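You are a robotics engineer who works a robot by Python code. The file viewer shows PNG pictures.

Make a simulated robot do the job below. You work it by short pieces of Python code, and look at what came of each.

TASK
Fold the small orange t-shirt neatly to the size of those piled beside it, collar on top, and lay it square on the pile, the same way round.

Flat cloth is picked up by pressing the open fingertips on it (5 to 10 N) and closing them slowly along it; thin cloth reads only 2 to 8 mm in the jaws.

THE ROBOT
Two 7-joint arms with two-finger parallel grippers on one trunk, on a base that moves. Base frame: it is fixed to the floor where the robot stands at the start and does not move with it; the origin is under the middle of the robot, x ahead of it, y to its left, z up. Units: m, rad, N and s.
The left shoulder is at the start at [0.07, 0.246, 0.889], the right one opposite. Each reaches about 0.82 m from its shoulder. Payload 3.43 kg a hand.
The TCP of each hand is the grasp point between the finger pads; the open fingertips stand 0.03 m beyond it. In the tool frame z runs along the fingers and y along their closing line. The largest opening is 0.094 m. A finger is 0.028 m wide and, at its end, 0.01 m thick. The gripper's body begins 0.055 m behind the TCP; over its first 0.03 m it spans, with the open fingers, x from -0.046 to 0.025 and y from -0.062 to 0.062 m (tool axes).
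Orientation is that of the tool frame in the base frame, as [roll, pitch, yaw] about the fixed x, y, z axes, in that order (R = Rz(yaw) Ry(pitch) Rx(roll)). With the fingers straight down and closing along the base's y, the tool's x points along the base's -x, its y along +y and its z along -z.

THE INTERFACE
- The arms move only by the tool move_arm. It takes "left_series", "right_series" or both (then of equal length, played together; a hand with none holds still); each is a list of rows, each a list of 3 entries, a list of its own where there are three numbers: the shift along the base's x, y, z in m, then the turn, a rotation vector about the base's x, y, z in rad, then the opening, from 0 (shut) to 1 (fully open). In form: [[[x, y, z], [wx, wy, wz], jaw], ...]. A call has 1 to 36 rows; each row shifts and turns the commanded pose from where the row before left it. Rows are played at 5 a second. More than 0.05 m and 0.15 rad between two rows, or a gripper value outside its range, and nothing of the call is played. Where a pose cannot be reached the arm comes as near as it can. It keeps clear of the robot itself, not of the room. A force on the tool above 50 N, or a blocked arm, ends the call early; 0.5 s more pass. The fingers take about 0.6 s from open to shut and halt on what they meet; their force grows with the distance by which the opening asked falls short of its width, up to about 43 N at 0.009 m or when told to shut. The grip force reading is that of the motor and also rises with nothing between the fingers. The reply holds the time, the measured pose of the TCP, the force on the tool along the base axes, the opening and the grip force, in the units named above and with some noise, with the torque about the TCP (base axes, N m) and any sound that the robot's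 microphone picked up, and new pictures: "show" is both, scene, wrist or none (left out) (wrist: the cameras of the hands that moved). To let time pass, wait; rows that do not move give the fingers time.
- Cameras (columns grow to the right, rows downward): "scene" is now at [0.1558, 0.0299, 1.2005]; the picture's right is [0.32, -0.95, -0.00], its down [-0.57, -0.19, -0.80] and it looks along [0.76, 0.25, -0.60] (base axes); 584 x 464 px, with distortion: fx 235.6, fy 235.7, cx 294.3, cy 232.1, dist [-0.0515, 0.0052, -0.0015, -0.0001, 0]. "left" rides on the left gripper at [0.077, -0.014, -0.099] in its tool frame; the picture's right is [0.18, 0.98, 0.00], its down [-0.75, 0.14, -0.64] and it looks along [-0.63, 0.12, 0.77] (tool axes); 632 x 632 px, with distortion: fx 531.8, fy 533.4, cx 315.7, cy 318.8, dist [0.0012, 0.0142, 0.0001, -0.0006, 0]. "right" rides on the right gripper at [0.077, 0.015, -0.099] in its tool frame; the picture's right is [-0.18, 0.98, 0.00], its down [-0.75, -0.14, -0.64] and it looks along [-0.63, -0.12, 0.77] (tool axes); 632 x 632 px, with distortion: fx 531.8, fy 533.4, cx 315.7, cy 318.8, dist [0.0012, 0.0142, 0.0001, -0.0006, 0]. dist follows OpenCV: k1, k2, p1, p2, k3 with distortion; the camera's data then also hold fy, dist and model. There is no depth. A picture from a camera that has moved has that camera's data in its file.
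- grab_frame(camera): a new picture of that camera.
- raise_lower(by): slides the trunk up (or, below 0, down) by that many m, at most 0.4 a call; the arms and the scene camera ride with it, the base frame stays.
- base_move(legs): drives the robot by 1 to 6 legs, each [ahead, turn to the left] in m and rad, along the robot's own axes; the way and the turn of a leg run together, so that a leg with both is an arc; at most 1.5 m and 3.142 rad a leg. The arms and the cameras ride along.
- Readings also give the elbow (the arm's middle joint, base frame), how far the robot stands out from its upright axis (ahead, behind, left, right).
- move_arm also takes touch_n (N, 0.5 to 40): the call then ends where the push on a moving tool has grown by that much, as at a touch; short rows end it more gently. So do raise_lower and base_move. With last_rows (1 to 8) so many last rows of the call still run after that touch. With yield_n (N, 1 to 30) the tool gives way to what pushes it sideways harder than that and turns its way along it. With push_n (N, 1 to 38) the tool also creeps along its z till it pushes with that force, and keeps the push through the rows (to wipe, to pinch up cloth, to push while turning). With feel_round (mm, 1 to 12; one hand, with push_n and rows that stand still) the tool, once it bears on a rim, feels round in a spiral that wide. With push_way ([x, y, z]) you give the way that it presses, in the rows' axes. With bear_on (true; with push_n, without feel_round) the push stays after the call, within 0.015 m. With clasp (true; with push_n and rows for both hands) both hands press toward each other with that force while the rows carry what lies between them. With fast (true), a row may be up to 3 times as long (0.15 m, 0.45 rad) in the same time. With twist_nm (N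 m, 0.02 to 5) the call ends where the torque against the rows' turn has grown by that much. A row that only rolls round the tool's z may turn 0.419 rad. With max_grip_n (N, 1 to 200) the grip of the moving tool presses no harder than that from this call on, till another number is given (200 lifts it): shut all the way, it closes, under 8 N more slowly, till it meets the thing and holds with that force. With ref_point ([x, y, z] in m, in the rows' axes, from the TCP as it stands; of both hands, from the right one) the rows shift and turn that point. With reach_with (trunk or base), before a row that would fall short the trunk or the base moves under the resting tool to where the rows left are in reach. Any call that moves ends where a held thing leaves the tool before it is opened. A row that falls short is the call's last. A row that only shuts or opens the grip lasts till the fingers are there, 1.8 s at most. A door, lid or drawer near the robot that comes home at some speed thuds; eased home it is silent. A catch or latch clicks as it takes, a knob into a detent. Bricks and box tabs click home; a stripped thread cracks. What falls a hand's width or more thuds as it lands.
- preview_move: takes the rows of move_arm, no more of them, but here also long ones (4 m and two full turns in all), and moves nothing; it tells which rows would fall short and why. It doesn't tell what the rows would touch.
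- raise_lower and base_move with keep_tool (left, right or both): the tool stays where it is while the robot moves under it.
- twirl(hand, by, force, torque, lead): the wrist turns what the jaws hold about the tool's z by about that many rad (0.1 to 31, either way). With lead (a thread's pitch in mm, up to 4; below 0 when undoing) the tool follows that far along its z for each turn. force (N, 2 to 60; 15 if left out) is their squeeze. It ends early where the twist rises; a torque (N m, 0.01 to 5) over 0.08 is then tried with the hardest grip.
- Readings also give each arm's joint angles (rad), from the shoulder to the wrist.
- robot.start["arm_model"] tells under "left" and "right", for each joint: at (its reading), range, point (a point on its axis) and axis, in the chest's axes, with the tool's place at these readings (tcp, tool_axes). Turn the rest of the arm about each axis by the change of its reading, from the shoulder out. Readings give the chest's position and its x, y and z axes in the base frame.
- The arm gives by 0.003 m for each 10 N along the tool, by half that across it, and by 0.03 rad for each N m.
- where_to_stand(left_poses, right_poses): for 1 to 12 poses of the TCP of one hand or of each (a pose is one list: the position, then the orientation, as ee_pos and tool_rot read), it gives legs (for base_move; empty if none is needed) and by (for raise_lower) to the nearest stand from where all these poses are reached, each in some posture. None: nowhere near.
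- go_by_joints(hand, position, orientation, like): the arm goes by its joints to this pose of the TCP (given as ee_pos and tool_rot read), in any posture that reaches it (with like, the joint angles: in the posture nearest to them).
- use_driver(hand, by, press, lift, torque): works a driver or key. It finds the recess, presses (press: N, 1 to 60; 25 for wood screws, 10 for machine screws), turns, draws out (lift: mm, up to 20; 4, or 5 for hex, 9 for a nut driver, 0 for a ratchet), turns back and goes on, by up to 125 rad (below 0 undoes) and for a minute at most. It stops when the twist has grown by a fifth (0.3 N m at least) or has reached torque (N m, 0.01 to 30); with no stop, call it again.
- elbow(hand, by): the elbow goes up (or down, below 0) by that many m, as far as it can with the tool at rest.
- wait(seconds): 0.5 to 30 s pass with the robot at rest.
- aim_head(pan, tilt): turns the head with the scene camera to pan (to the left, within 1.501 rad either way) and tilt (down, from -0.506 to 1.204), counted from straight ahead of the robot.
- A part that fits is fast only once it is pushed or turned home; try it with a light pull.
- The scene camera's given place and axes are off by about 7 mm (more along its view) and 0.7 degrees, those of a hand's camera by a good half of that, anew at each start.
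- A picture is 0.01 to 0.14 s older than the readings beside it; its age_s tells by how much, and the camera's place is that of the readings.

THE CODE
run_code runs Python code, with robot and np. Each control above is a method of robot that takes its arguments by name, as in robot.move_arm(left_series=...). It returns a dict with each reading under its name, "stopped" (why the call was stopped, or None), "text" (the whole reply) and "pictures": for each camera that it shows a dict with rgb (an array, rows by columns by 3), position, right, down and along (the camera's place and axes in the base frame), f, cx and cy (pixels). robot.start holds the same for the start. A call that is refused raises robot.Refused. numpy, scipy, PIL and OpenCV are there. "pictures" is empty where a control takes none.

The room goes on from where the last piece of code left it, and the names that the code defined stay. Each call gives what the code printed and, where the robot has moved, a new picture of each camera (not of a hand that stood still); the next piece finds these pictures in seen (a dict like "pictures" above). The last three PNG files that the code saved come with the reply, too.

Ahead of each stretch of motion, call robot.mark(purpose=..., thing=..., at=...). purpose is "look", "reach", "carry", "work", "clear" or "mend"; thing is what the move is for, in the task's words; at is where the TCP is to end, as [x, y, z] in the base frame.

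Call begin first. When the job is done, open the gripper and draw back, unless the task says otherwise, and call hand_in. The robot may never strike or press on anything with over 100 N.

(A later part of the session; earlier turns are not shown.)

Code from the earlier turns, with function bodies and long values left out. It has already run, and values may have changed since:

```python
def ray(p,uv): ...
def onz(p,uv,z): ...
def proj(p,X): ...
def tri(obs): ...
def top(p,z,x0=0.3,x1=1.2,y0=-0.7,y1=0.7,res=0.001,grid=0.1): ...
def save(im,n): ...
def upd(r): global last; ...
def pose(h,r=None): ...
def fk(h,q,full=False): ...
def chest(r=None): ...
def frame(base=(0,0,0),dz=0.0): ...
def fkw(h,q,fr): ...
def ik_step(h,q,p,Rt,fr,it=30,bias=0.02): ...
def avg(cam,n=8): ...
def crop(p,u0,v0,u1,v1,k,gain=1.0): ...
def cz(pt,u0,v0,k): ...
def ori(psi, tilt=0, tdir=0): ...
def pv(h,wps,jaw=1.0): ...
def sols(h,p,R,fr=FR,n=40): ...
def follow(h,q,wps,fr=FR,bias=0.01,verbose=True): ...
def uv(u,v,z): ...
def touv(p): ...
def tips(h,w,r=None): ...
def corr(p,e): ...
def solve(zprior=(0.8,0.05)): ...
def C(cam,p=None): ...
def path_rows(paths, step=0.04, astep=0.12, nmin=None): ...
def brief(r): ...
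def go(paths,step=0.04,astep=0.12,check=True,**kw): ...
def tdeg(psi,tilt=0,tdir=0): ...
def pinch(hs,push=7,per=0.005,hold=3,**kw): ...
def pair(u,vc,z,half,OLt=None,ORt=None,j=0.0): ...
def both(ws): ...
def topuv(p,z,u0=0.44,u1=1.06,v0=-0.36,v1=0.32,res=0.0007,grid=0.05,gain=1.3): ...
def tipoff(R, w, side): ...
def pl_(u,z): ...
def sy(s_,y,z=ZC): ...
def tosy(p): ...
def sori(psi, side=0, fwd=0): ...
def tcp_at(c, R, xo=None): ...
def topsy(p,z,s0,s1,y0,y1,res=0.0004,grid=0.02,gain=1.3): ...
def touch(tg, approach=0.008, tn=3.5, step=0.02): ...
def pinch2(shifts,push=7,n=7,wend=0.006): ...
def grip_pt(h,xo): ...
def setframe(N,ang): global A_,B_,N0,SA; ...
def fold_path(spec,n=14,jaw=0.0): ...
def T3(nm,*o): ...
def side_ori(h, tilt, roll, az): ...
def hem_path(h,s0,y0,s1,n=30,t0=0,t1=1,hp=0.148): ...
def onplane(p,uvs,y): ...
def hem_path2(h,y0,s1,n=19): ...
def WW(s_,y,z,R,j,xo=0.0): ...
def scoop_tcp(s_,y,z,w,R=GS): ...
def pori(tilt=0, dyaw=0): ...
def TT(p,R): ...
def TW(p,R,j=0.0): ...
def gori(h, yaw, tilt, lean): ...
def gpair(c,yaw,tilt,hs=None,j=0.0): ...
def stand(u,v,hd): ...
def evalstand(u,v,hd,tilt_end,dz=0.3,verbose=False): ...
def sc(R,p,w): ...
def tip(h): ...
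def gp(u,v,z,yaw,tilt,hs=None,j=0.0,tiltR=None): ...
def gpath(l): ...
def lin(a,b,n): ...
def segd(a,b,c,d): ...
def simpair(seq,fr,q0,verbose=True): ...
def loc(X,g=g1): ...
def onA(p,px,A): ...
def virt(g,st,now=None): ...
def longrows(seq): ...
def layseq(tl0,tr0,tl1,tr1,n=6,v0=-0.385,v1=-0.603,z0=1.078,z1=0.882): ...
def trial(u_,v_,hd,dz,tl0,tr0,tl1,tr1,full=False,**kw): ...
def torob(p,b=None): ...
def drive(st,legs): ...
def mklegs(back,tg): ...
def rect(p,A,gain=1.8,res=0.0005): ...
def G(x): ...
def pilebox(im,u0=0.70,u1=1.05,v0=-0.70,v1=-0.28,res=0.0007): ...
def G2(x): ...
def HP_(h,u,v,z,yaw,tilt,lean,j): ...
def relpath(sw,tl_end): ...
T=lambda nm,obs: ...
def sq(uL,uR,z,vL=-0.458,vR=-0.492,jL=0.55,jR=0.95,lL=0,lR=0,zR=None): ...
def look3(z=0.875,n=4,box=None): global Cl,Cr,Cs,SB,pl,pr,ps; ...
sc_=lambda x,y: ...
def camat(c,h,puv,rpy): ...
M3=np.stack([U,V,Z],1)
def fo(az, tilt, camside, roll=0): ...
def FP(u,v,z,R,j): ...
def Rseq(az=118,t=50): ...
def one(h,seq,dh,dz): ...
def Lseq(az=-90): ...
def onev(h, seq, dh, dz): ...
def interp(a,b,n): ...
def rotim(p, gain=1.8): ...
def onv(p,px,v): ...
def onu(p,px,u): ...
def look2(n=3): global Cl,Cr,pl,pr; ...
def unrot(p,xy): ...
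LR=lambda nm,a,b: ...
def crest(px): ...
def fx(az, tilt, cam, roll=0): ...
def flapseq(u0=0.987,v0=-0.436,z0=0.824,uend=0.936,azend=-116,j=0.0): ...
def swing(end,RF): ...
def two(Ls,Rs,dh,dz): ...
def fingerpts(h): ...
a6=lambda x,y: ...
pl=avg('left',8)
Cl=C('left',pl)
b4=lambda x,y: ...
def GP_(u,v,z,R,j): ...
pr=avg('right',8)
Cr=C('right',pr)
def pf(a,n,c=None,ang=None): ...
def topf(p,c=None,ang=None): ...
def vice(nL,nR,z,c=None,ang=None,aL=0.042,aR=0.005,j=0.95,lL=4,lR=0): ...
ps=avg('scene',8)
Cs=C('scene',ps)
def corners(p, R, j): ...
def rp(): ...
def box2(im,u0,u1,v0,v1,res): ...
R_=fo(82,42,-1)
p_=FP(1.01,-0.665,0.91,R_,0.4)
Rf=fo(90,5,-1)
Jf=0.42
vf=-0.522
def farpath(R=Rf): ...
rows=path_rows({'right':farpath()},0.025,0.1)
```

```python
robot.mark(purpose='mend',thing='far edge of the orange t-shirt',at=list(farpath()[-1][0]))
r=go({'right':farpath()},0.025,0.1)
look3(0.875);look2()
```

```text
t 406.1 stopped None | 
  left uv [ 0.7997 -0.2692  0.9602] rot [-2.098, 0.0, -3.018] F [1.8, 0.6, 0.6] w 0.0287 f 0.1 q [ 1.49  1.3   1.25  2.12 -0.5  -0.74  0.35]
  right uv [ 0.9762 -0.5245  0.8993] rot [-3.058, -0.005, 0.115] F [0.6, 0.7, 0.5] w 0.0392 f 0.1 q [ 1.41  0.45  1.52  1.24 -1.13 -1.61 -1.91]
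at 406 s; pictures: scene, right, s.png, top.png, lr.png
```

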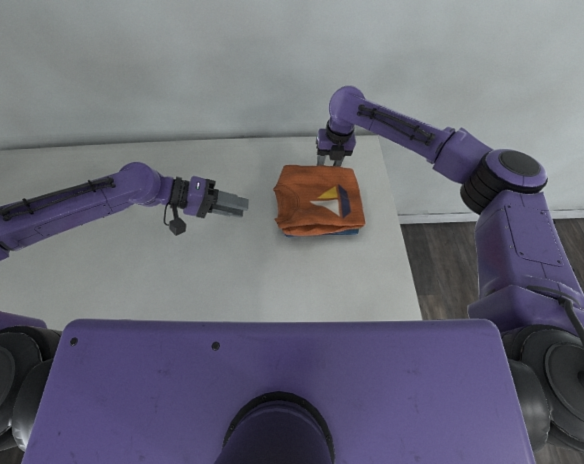

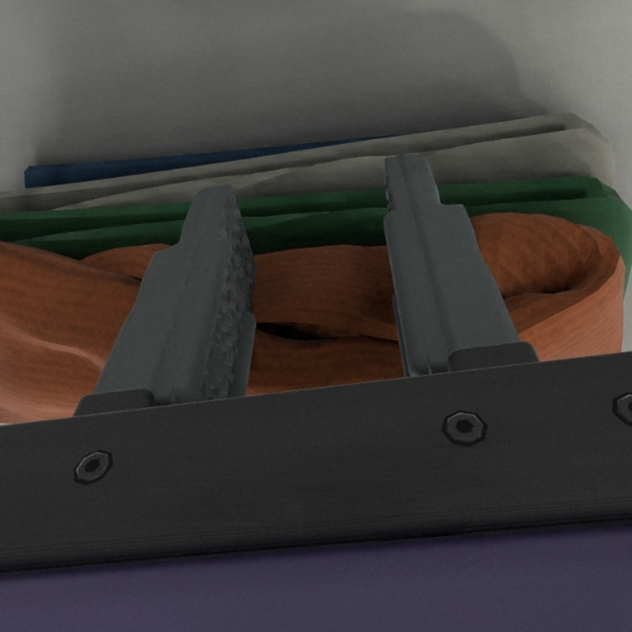

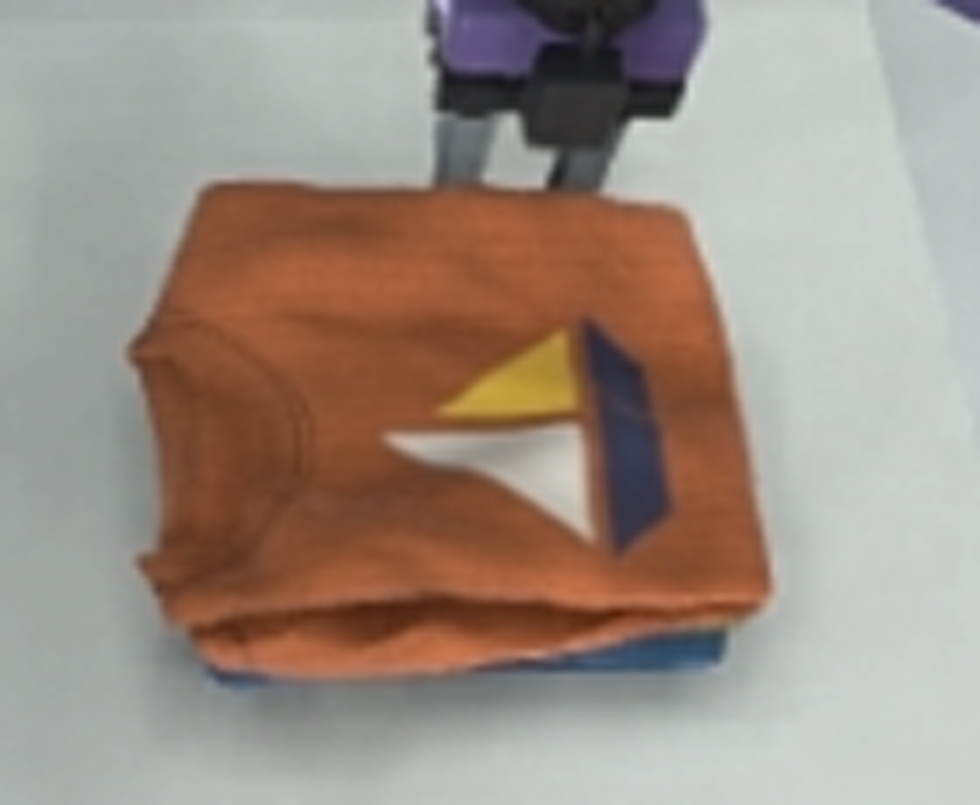

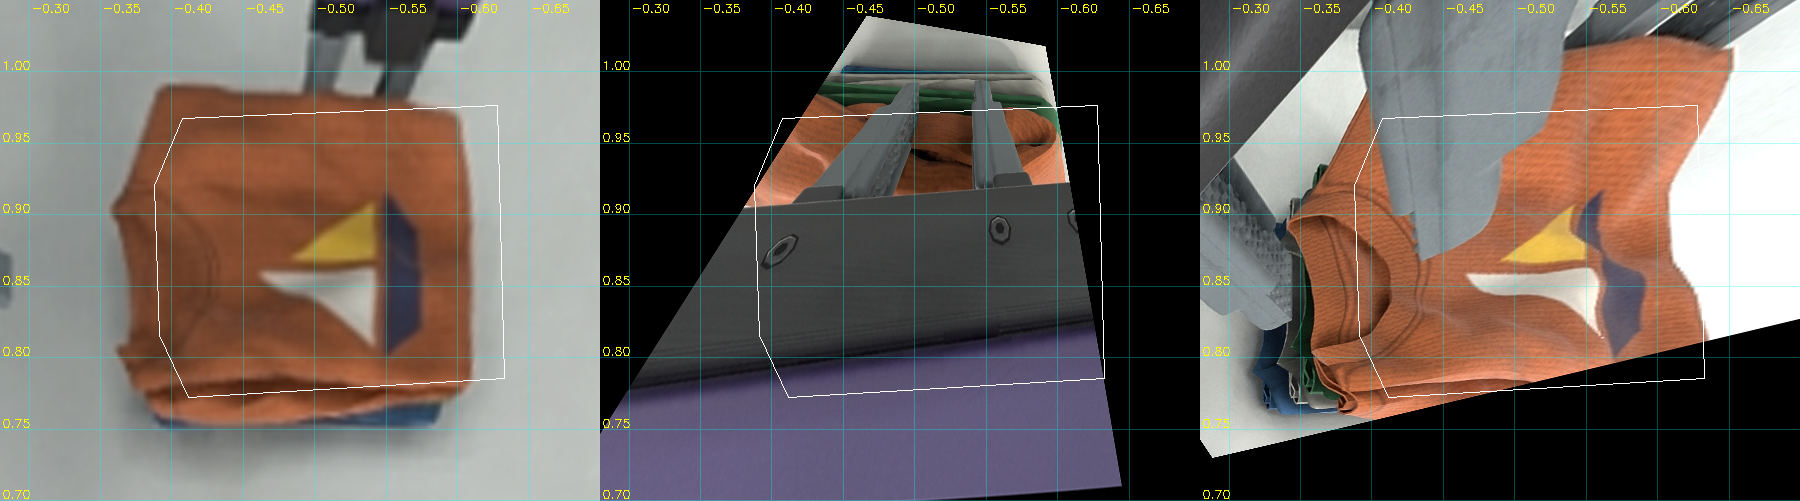

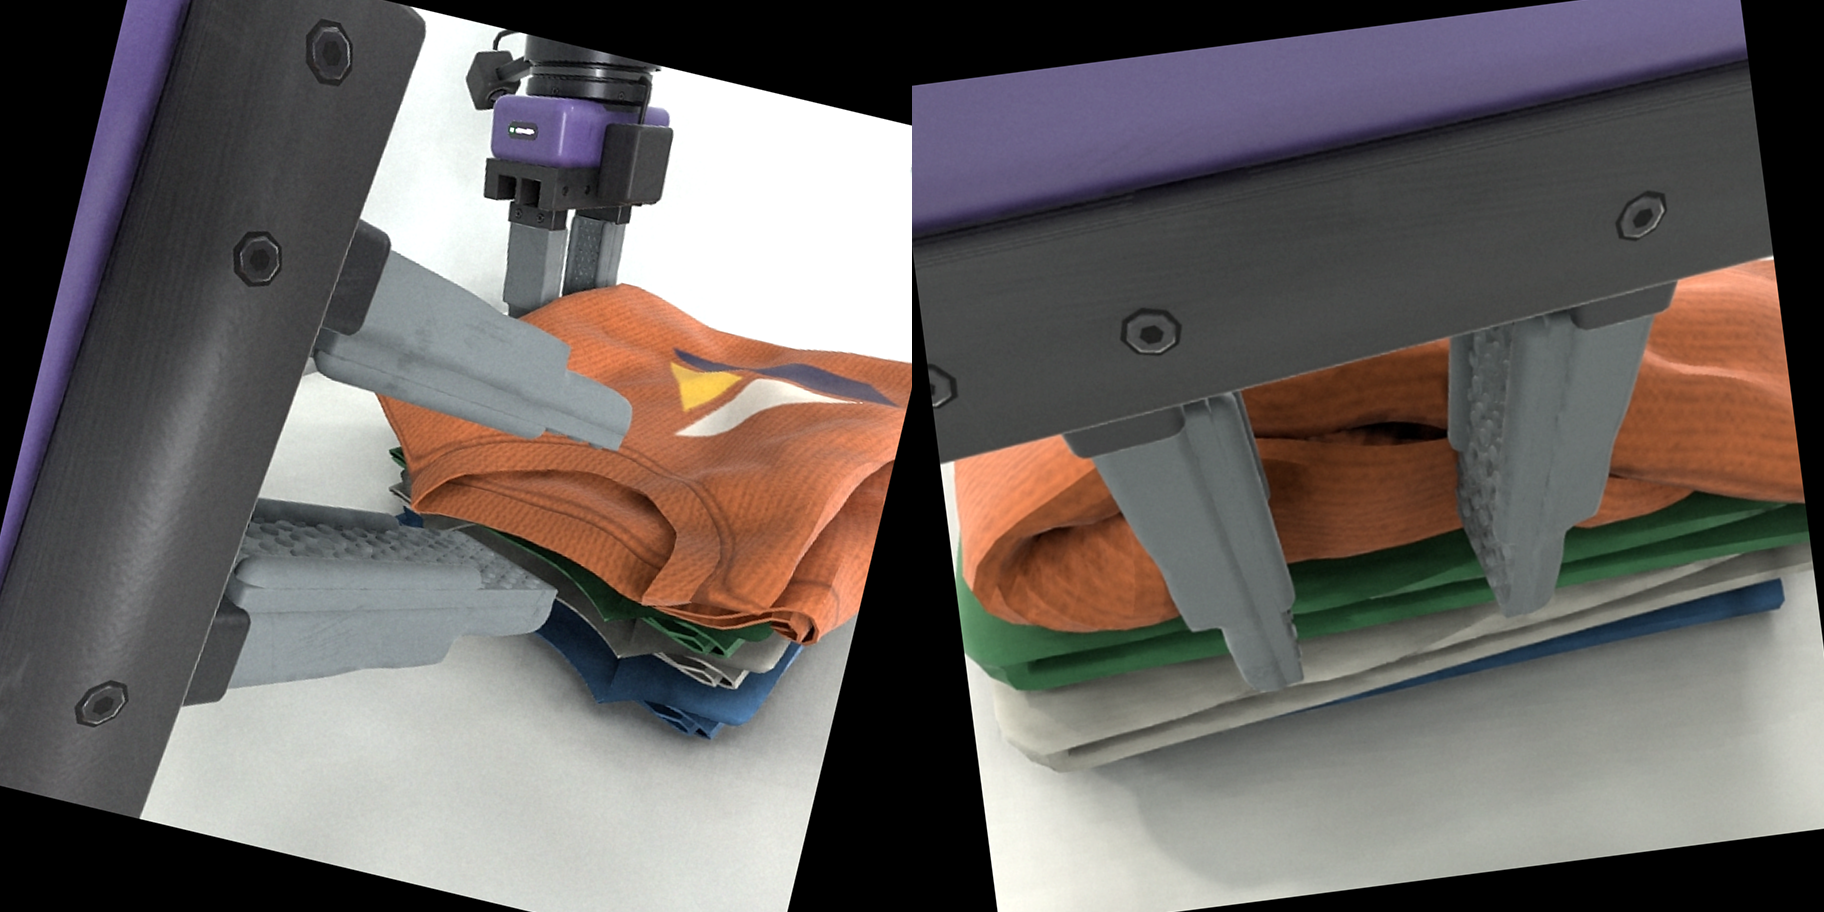

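```python
robot.mark(purpose='mend',thing='far edge of the orange t-shirt',at=list(FP(0.956,vf,0.882,Rf,Jf)[0]))
r=go({'right':[FP(0.975,vf,0.877,Rf,Jf),FP(0.972,vf,0.883,Rf,Jf),FP(0.966,vf,0.886,Rf,Jf),FP(0.960,vf,0.885,Rf,Jf),FP(0.956,vf,0.882,Rf,Jf)]},0.008,0.1)
look3(0.875);look2()
```

```text
t 407.6 stopped None | 
  left uv [ 0.7998 -0.2693  0.9602] rot [-2.098, 0.0, -3.018] F [1.8, 0.7, 0.4] w 0.0287 f 0.1 q [ 1.49  1.3   1.25  2.12 -0.5  -0.74  0.35]
  right uv [ 0.956  -0.5252  0.9122] rot [-3.049, -0.007, 0.115] F [0.7, 0.3, 0.1] w 0.0392 f 0.0 q [ 1.42  0.52  1.54  1.38 -1.13 -1.64 -1.83]
at 408 s; pictures: scene, right, s.png, top.png, lr.png
```

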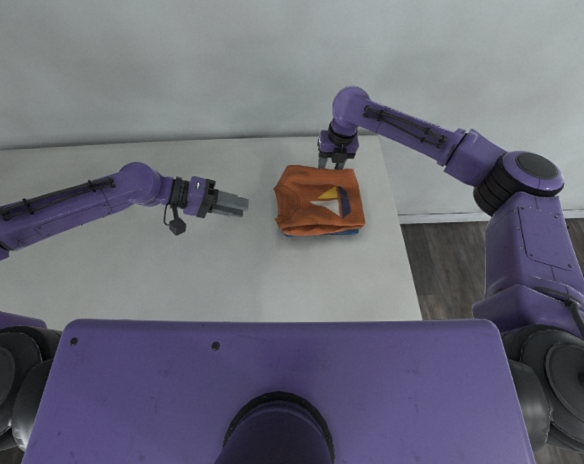

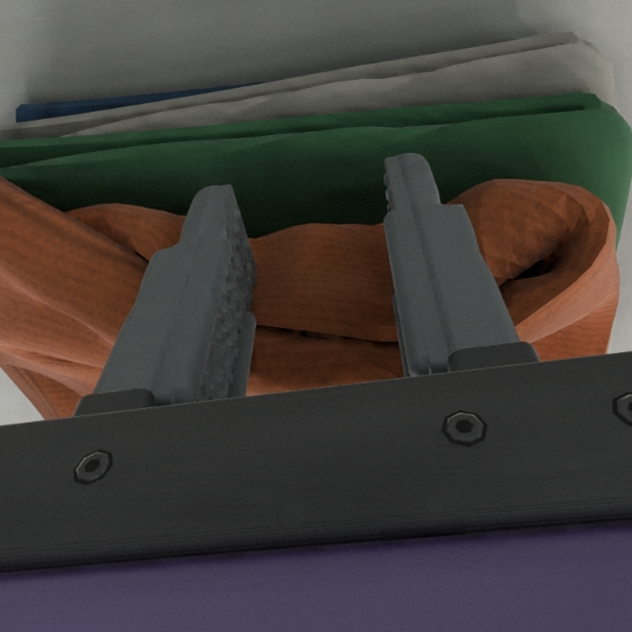

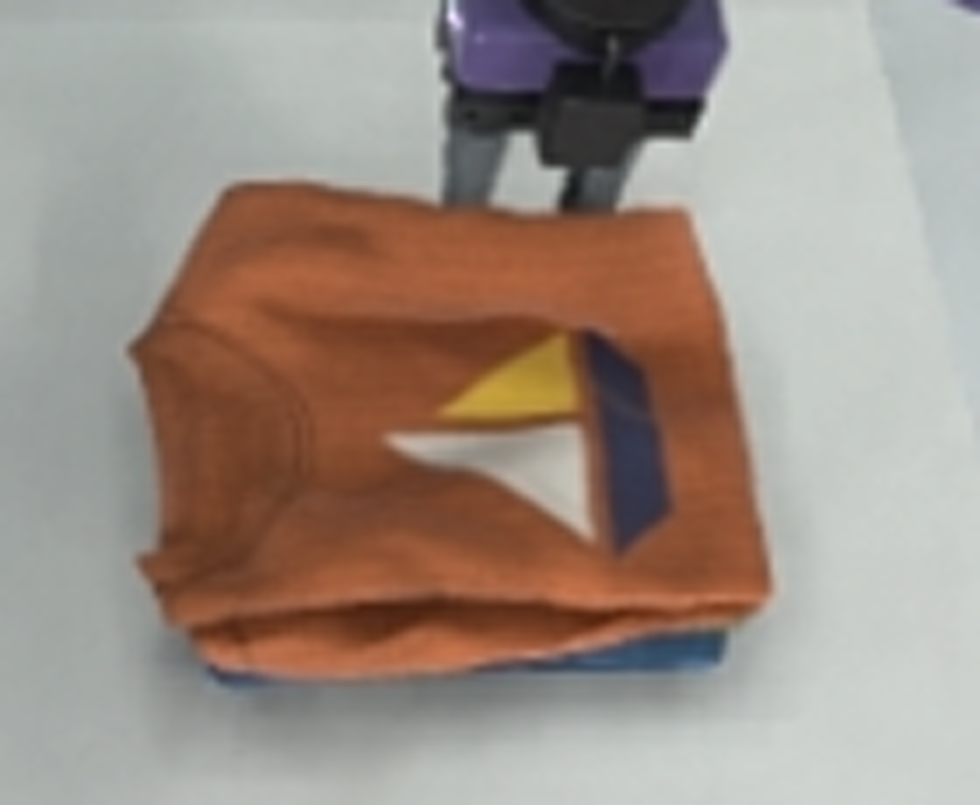

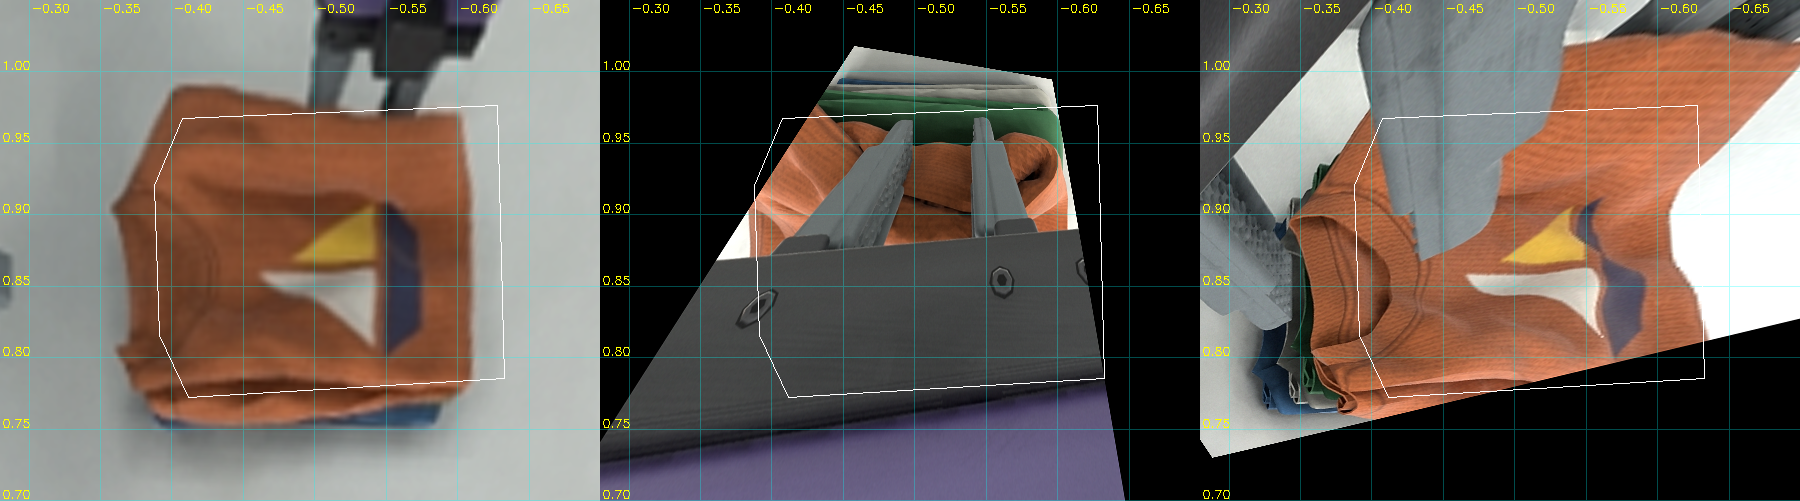

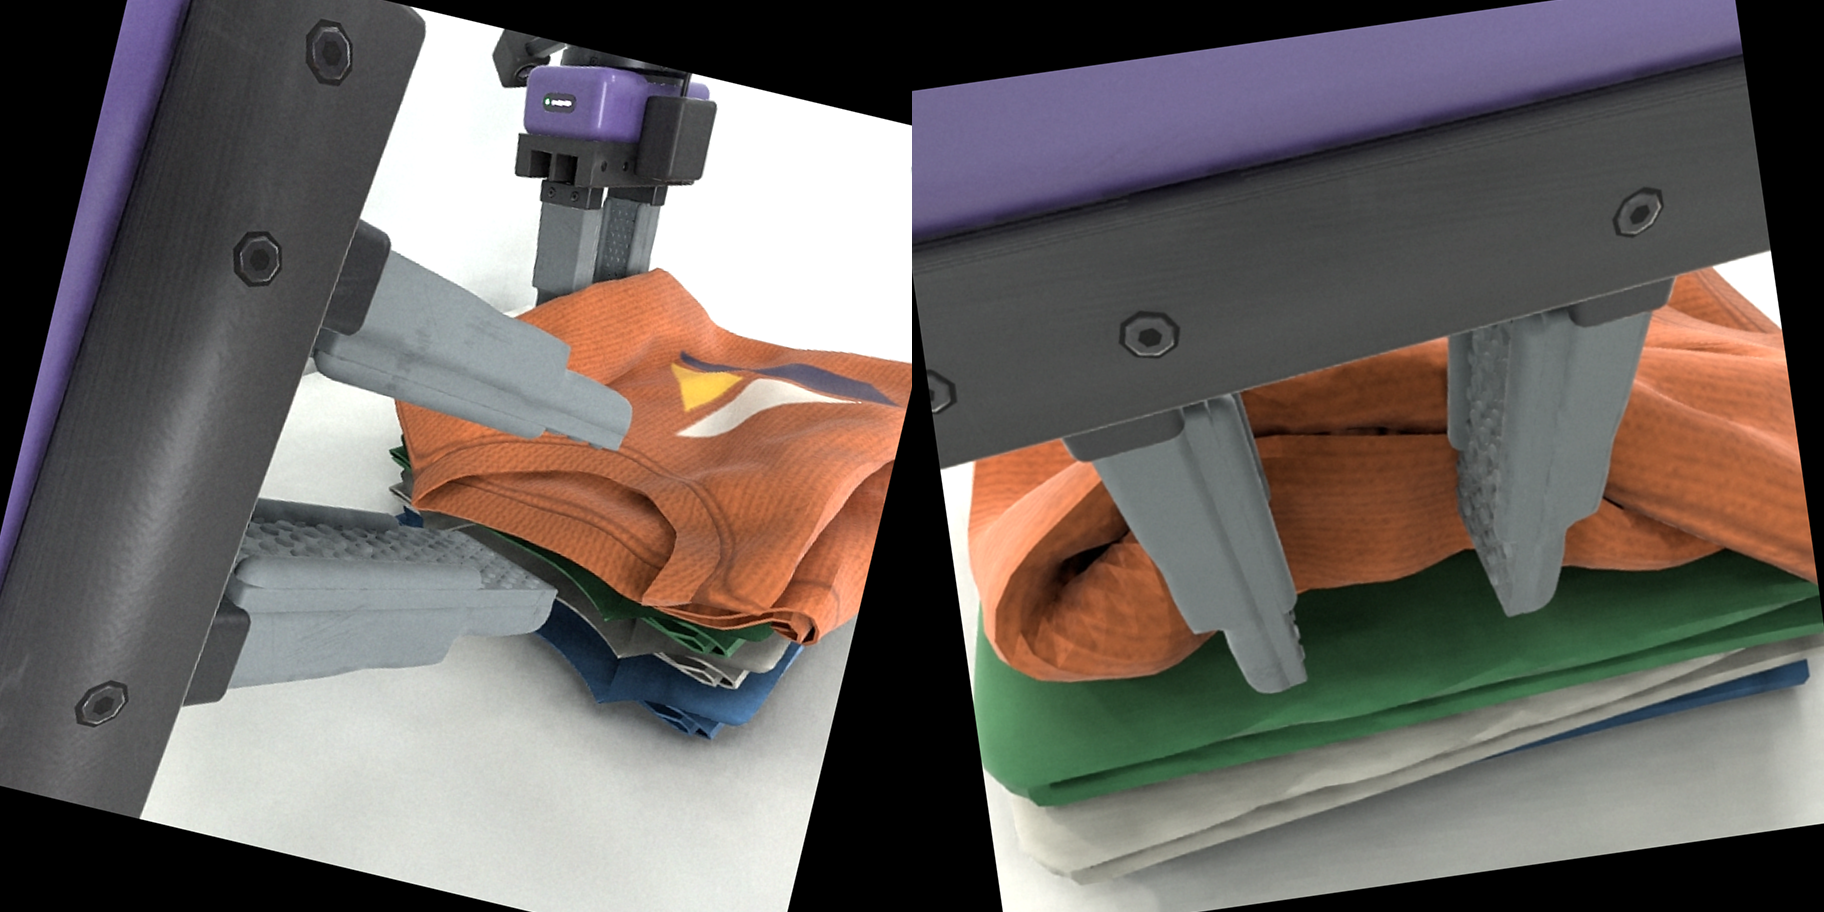

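```python
robot.mark(purpose='clear',thing='orange t-shirt',at=list(FP(1.015,vf,0.872,Rf,Jf)[0]))
r=go({'right':[FP(0.964,vf,0.878,Rf,Jf),FP(0.976,vf,0.870,Rf,Jf),FP(0.99,vf,0.868,Rf,Jf),FP(1.003,vf,0.868,Rf,Jf),FP(1.015,vf,0.872,Rf,Jf)]},0.007,0.1)
look3(0.875);look2()
```

```text
t 410.5 stopped None | 
  left uv [ 0.7999 -0.2692  0.9602] rot [-2.098, 0.0, -3.018] F [1.6, 0.9, 0.3] w 0.0287 f 0.1 q [ 1.49  1.3   1.25  2.12 -0.5  -0.74  0.35]
  right uv [ 1.015  -0.5246  0.9014] rot [-3.058, 0.007, 0.124] F [0.2, 0.4, -0.2] w 0.0394 f 0.1 q [ 1.41  0.31  1.54  0.95 -1.08 -1.65 -2.05]
at 411 s; pictures: scene, right, s.png, top.png, lr.png
```

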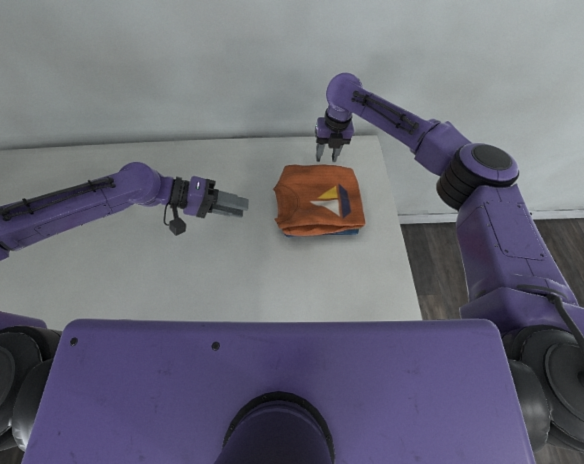

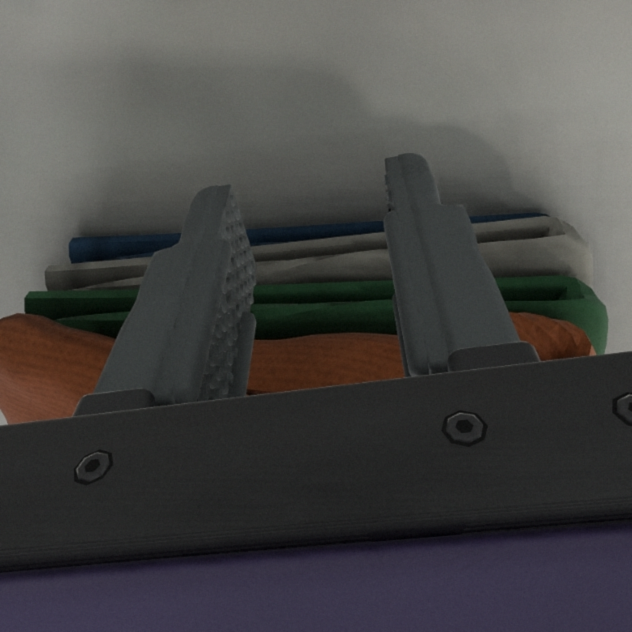

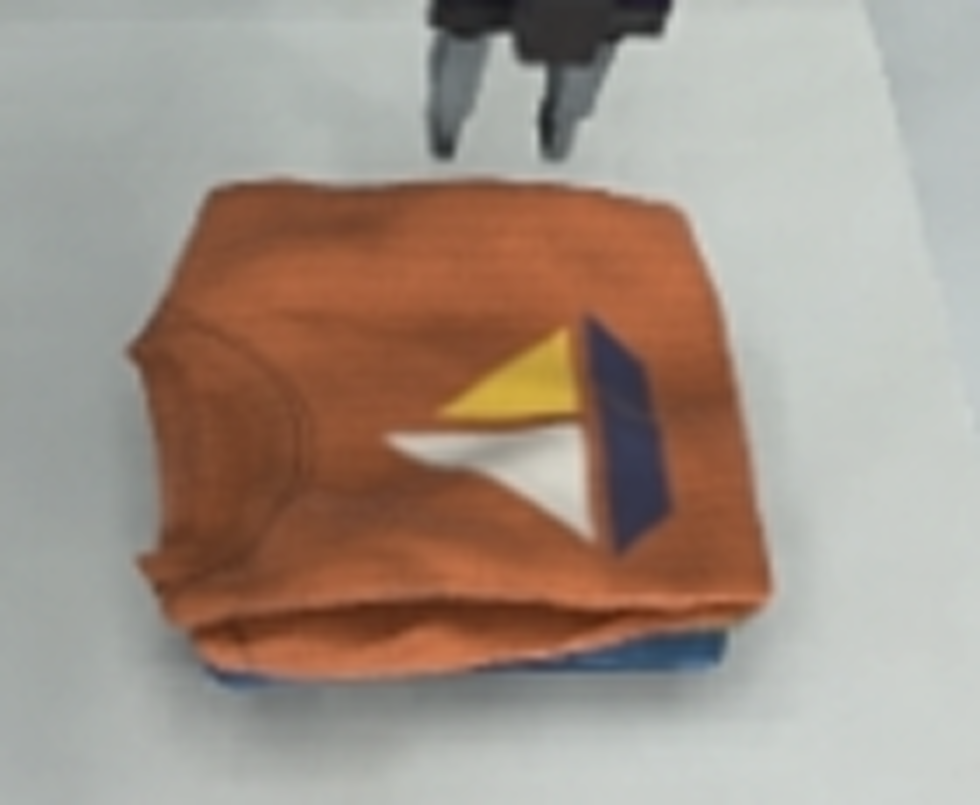

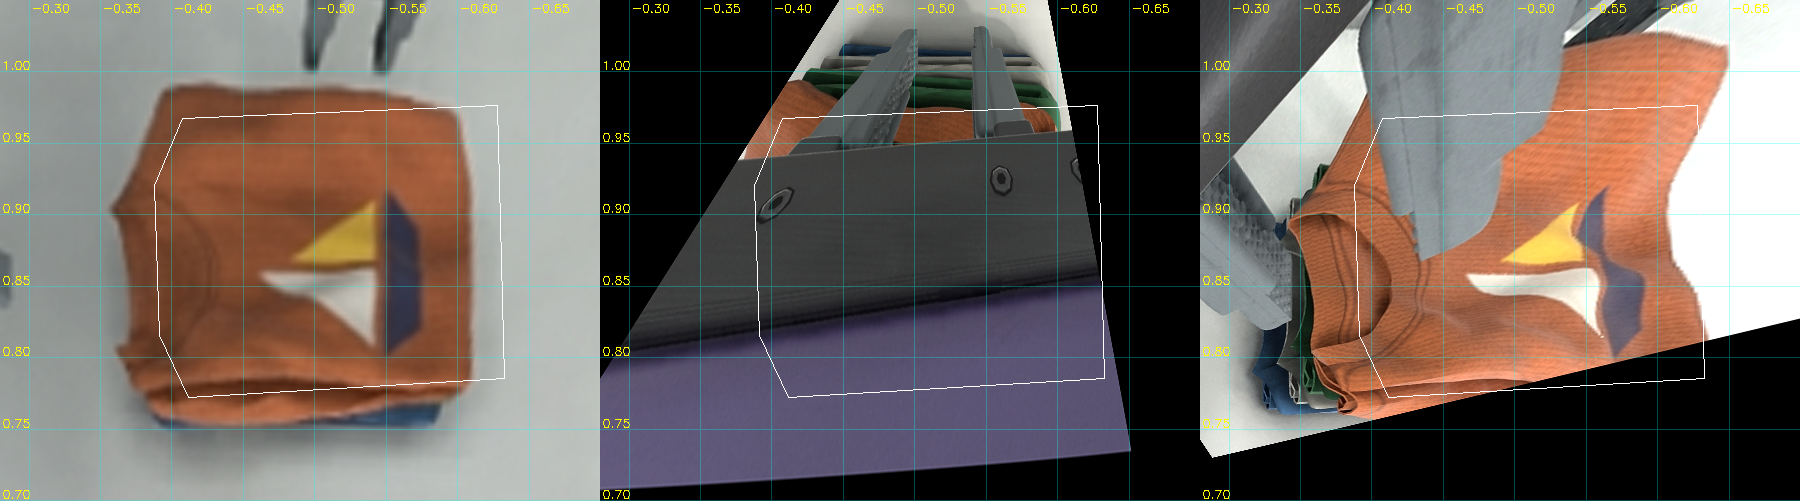

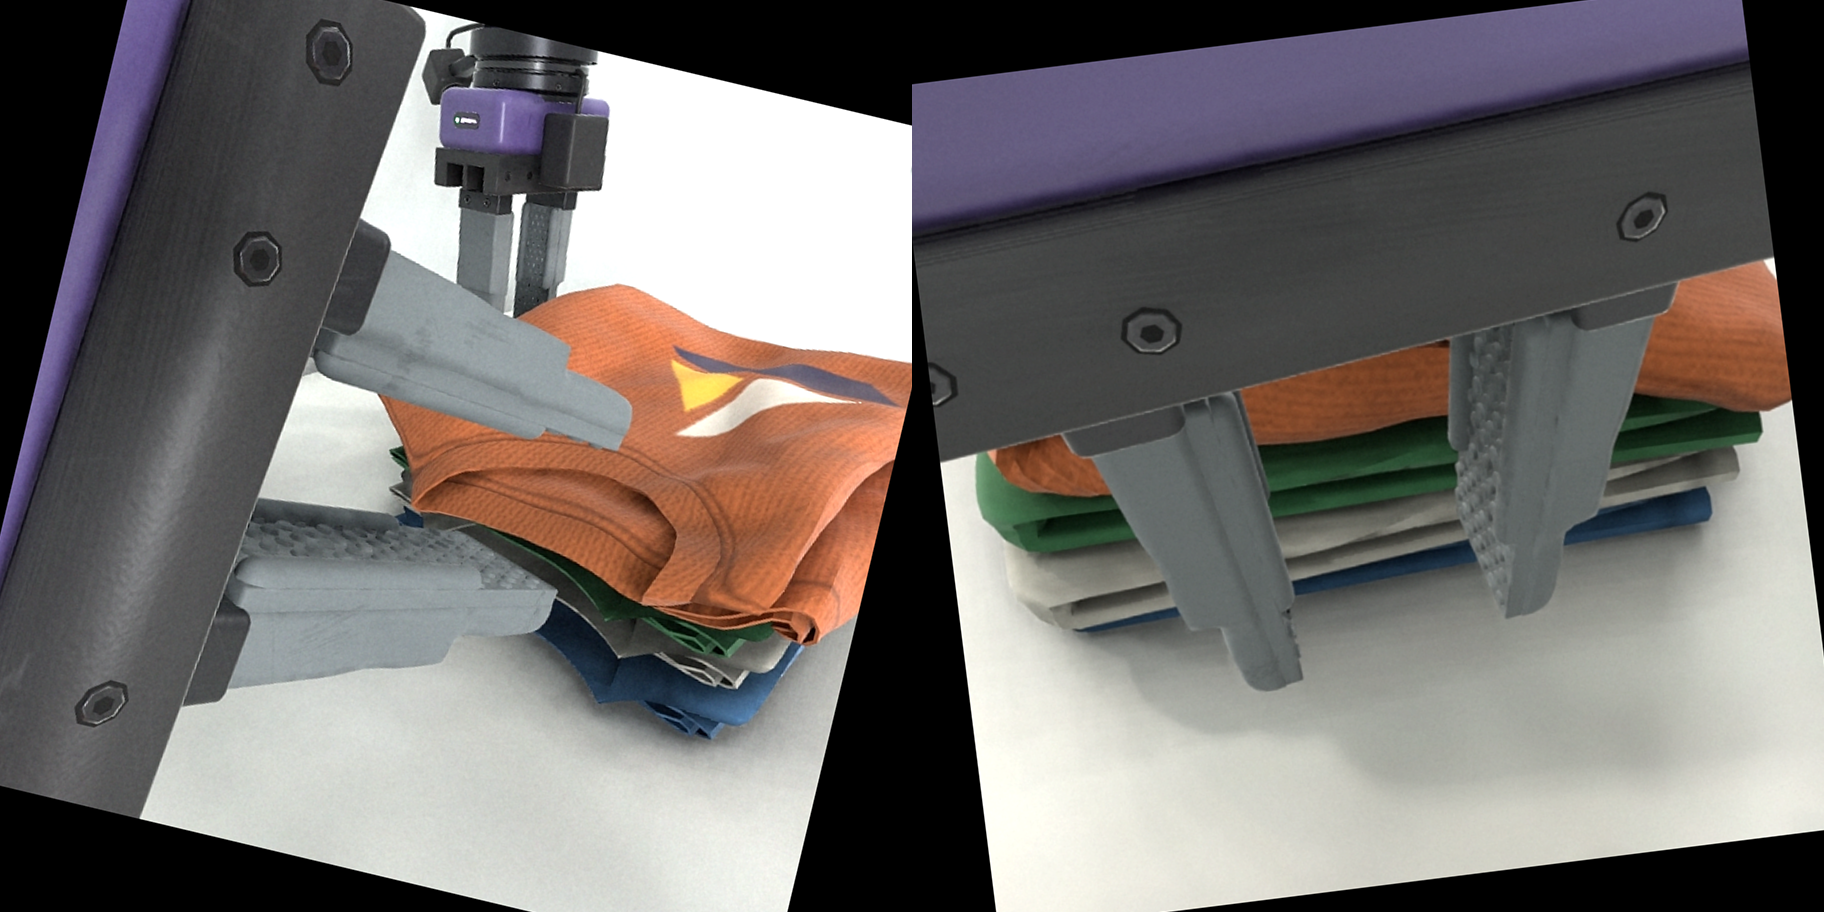

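```python
def ridge():
    im=pl['rgb'].astype(float);m=(im[...,0]>1.5*im[...,2])&(im[...,0]>1.25*im[...,1])
    sm=ps['rgb'].astype(float);ms=(sm[...,0]>1.35*sm[...,2])&(sm[...,0]>1.2*sm[...,1])
    out=[]
    for y in(170,190,210,225,240,255,270,285):
        x=np.where(m[y,100:260])[0]
        if not len(x):continue
        px=(100+x[0],y)
        # walk the ray until it leaves the shirt's outline in the head picture
        best=None
        for u_ in np.arange(0.90,1.02,0.002):
            P=onu(Cl,px,u_);q=proj(Cs,uv(*P))[0]
            if ms[int(round(q[1])),int(round(q[0]))]:best=P
        out.append(best)
    return out
print(ridge())
Rv=fo(90,0,-1)
robot.mark(purpose='work',thing='far side of the orange t-shirt',at=list(FP(0.95,-0.527,0.87,Rv,Jf)[0]))
r=go({'right':[FP(1.008,-0.524,0.90,fo(90,3,-1),Jf),FP(0.99,-0.526,0.922,Rv,Jf),FP(0.968,-0.527,0.921,Rv,Jf),FP(0.963,-0.527,0.910,Rv,Jf)]},0.025,0.1)
r=go({'right':[FP(0.956,-0.527,0.89,Rv,Jf),FP(0.951,-0.527,0.866,Rv,Jf)]},0.006,0.1,touch_n=5)
print(touv(tip('right')))
look3(0.875);look2()
```

```text
[array([ 0.93 , -0.601,  0.881]), array([ 0.946, -0.597,  0.886]), array([ 0.958, -0.586,  0.894]), array([ 0.954, -0.558,  0.904]), array([ 0.958, -0.542,  0.905]), array([ 0.96 , -0.524,  0.907]), array([ 0.96 , -0.504,  0.907]), array([ 0.964, -0.49 ,  0.904])]
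t 412.3 stopped None | 
  left uv [ 0.7999 -0.2692  0.9602] rot [-2.098, 0.0, -3.018] F [1.6, 0.2, 0.6] w 0.0287 f 0.1 q [ 1.48  1.3   1.25  2.12 -0.5  -0.74  0.35]
  right uv [ 0.9632 -0.5266  0.94  ] rot [-3.136, -0.005, 0.114] F [0.6, 0.1, 0.5] w 0.0394 f 0.1 q [ 1.51  0.48  1.5   1.34 -1.07 -1.74 -1.77]
t 415.0 stopped stopped in row 9 (right hand): the force on the tool changed by as much as was asked; the commanded pose now lies on the row's line, as far along as the tool got | 
  left uv [ 0.7997 -0.2692  0.9601] rot [-2.098, 0.0, -3.018] F [1.8, 0.4, 0.2] w 0.0287 f 0.0 q [ 1.48  1.3   1.25  2.12 -0.5  -0.74  0.35]
  right uv [ 0.9519 -0.5266  0.9027] rot [3.14, 0.005, 0.113] F [0.4, -0.2, 3.0] w 0.0392 f 0.0 q [ 1.44  0.48  1.48  1.36 -1.14 -1.68 -1.78]
[ 0.9517 -0.5266  0.8727]
at 415 s; pictures: scene, right, s.png, top.png, lr.png
```

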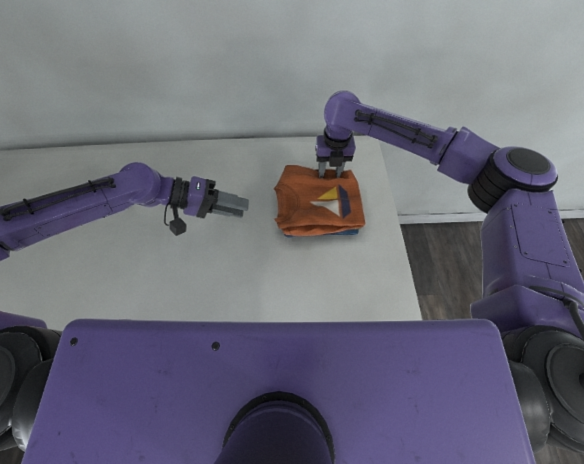

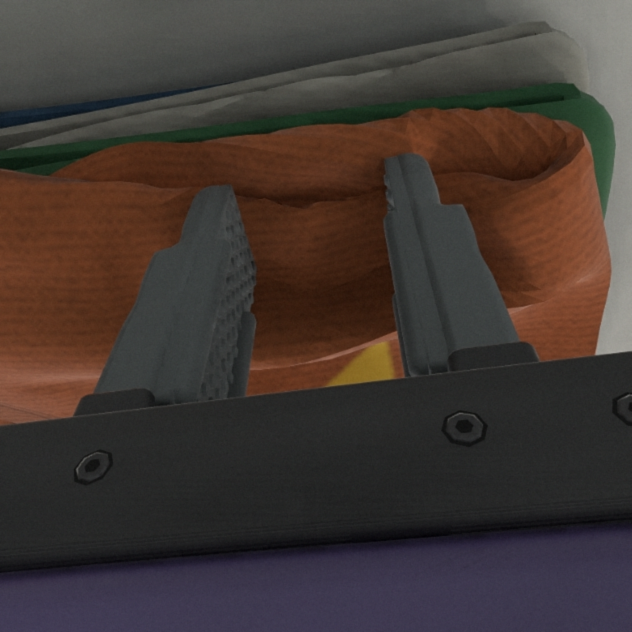

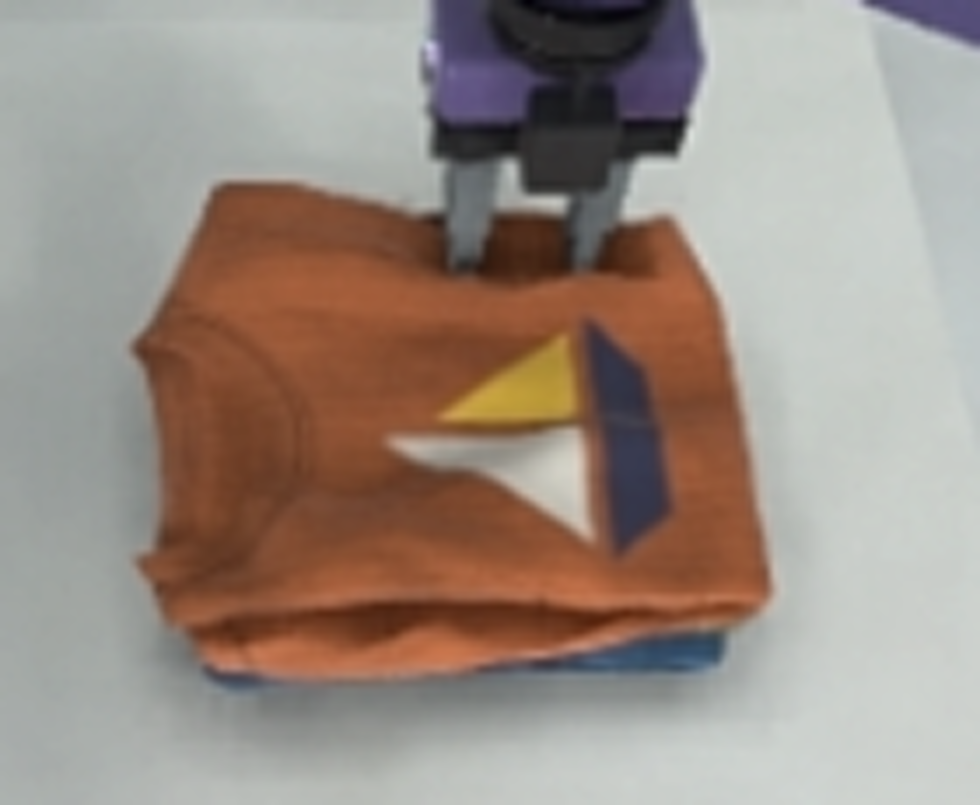

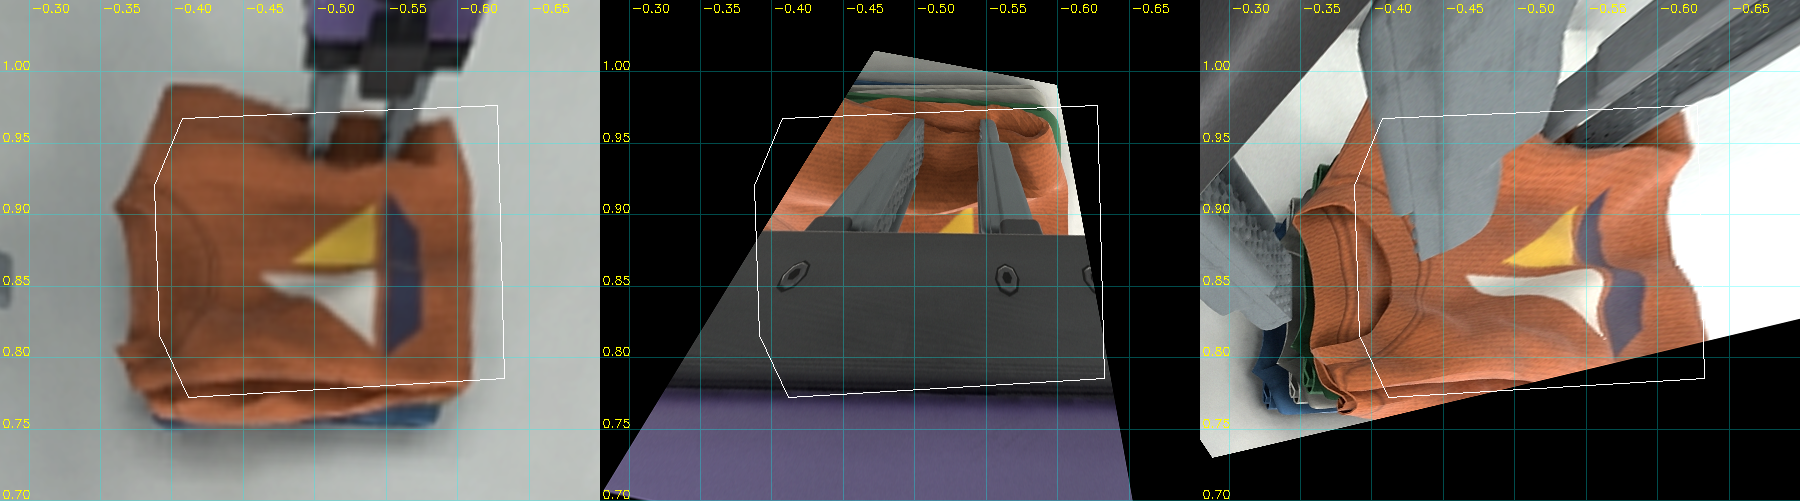

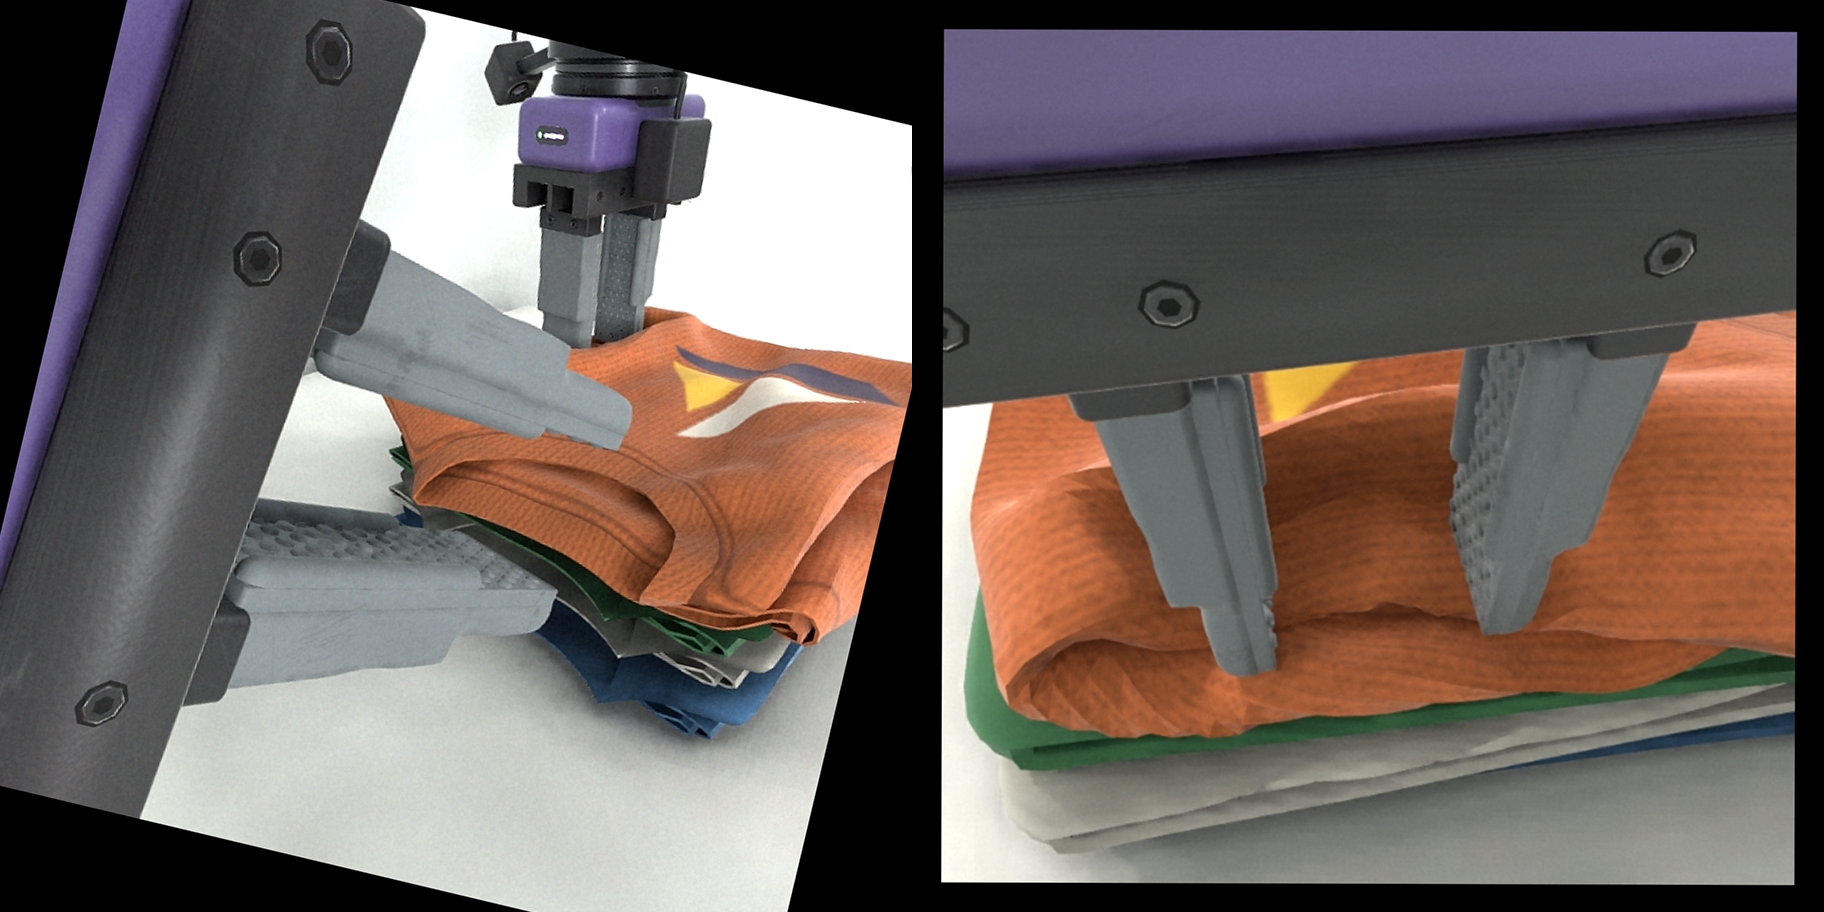

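```python
from scipy.spatial import cKDTree
def bx(x,y,z,d=0.005):
    g=np.meshgrid(*[np.linspace(a,b,max(2,int((b-a)/d)+1)) for a,b in(x,y,z)]);return np.stack([a.ravel() for a in g],1)
def cloud(h,P):
    p,R,j=P;w=j*0.047;sg=-1 if h=='left' else 1
    parts=[bx((-0.022,0.025),(-0.064,0.064),(-0.125,-0.055)),bx((-0.046,-0.02),(-0.022,0.022),(-0.11,-0.055)),bx((-0.038,0.038),(-0.038,0.038),(-0.22,-0.125),0.008),bx((0.058,0.1),(sg*0.014-0.02,sg*0.014+0.02),(-0.13,-0.085))]
    body=np.vstack(parts)
    fing=[]
    for s in(-1,1):
        for z0,z1,t in((0.01,0.03,0.01),(-0.015,0.01,0.018),(-0.055,-0.015,0.026)):
            q=bx((-0.014,0.014),(w,w+t),(z0,z1),0.004);q[:,1]*=s;fing.append(q)
    f=lambda q:(R.apply(q)+p-uv(0,0,0))@M3
    return f(body),f(np.vstack(fing))
def edgepose(h,u,v,z,R,j,loc):
    # pose that puts the tool point loc at (u,v,z)
    return (uv(u,v,z)-R.apply(loc),R,j)
def lowloc(R,j):
    w=j*0.047+0.01;s=-1 if R.apply([0,1,0])[2]>0 else 1;return [0,s*w,0.03]
for roll in(0,12,20):
    Rr_=fo(90,0,-1,roll);PR=edgepose('right',0.9377,-0.5266,0.8727,Rr_,Jf,[-0.014,0,0.03])
    cr=np.vstack(cloud('right',PR));tr=cKDTree(cr)
    for az,tilt,vL in((-75,50,-0.505),(-60,50,-0.515),(-45,50,-0.52),(-35,52,-0.52)):
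        RL_=fo(az,tilt,-1);PL=edgepose('left',0.912,vL,0.872,RL_,0.0,lowloc(RL_,0))
        b,f_=cloud('left',PL)
        print(roll,az,tilt,'body gap %.3f finger gap %.3f body low %.3f'%(tr.query(b)[0].min(),tr.query(f_)[0].min(),b[:,2].min()),b[b[:,2].argmin()].round(3))
```

```text
0 -75 50 body gap 0.001 finger gap 0.010 body low 0.885 [ 0.907 -0.403  0.885]
0 -60 50 body gap 0.006 finger gap 0.012 body low 0.885 [ 0.881 -0.418  0.885]
0 -45 50 body gap 0.002 finger gap 0.014 body low 0.885 [ 0.857 -0.434  0.885]
0 -35 52 body gap 0.008 finger gap 0.012 body low 0.882 [ 0.843 -0.444  0.882]
12 -75 50 body gap 0.014 finger gap 0.012 body low 0.885 [ 0.907 -0.403  0.885]
12 -60 50 body gap 0.017 finger gap 0.013 body low 0.885 [ 0.881 -0.418  0.885]
12 -45 50 body gap 0.018 finger gap 0.015 body low 0.885 [ 0.857 -0.434  0.885]
12 -35 52 body gap 0.026 finger gap 0.014 body low 0.882 [ 0.843 -0.444  0.882]
20 -75 50 body gap 0.020 finger gap 0.012 body low 0.885 [ 0.907 -0.403  0.885]
20 -60 50 body gap 0.026 finger gap 0.013 body low 0.885 [ 0.881 -0.418  0.885]
20 -45 50 body gap 0.030 finger gap 0.015 body low 0.885 [ 0.857 -0.434  0.885]
20 -35 52 body gap 0.038 finger gap 0.015 body low 0.882 [ 0.843 -0.444  0.882]
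at 415 s; pictures: none, as the robot has not moved
```

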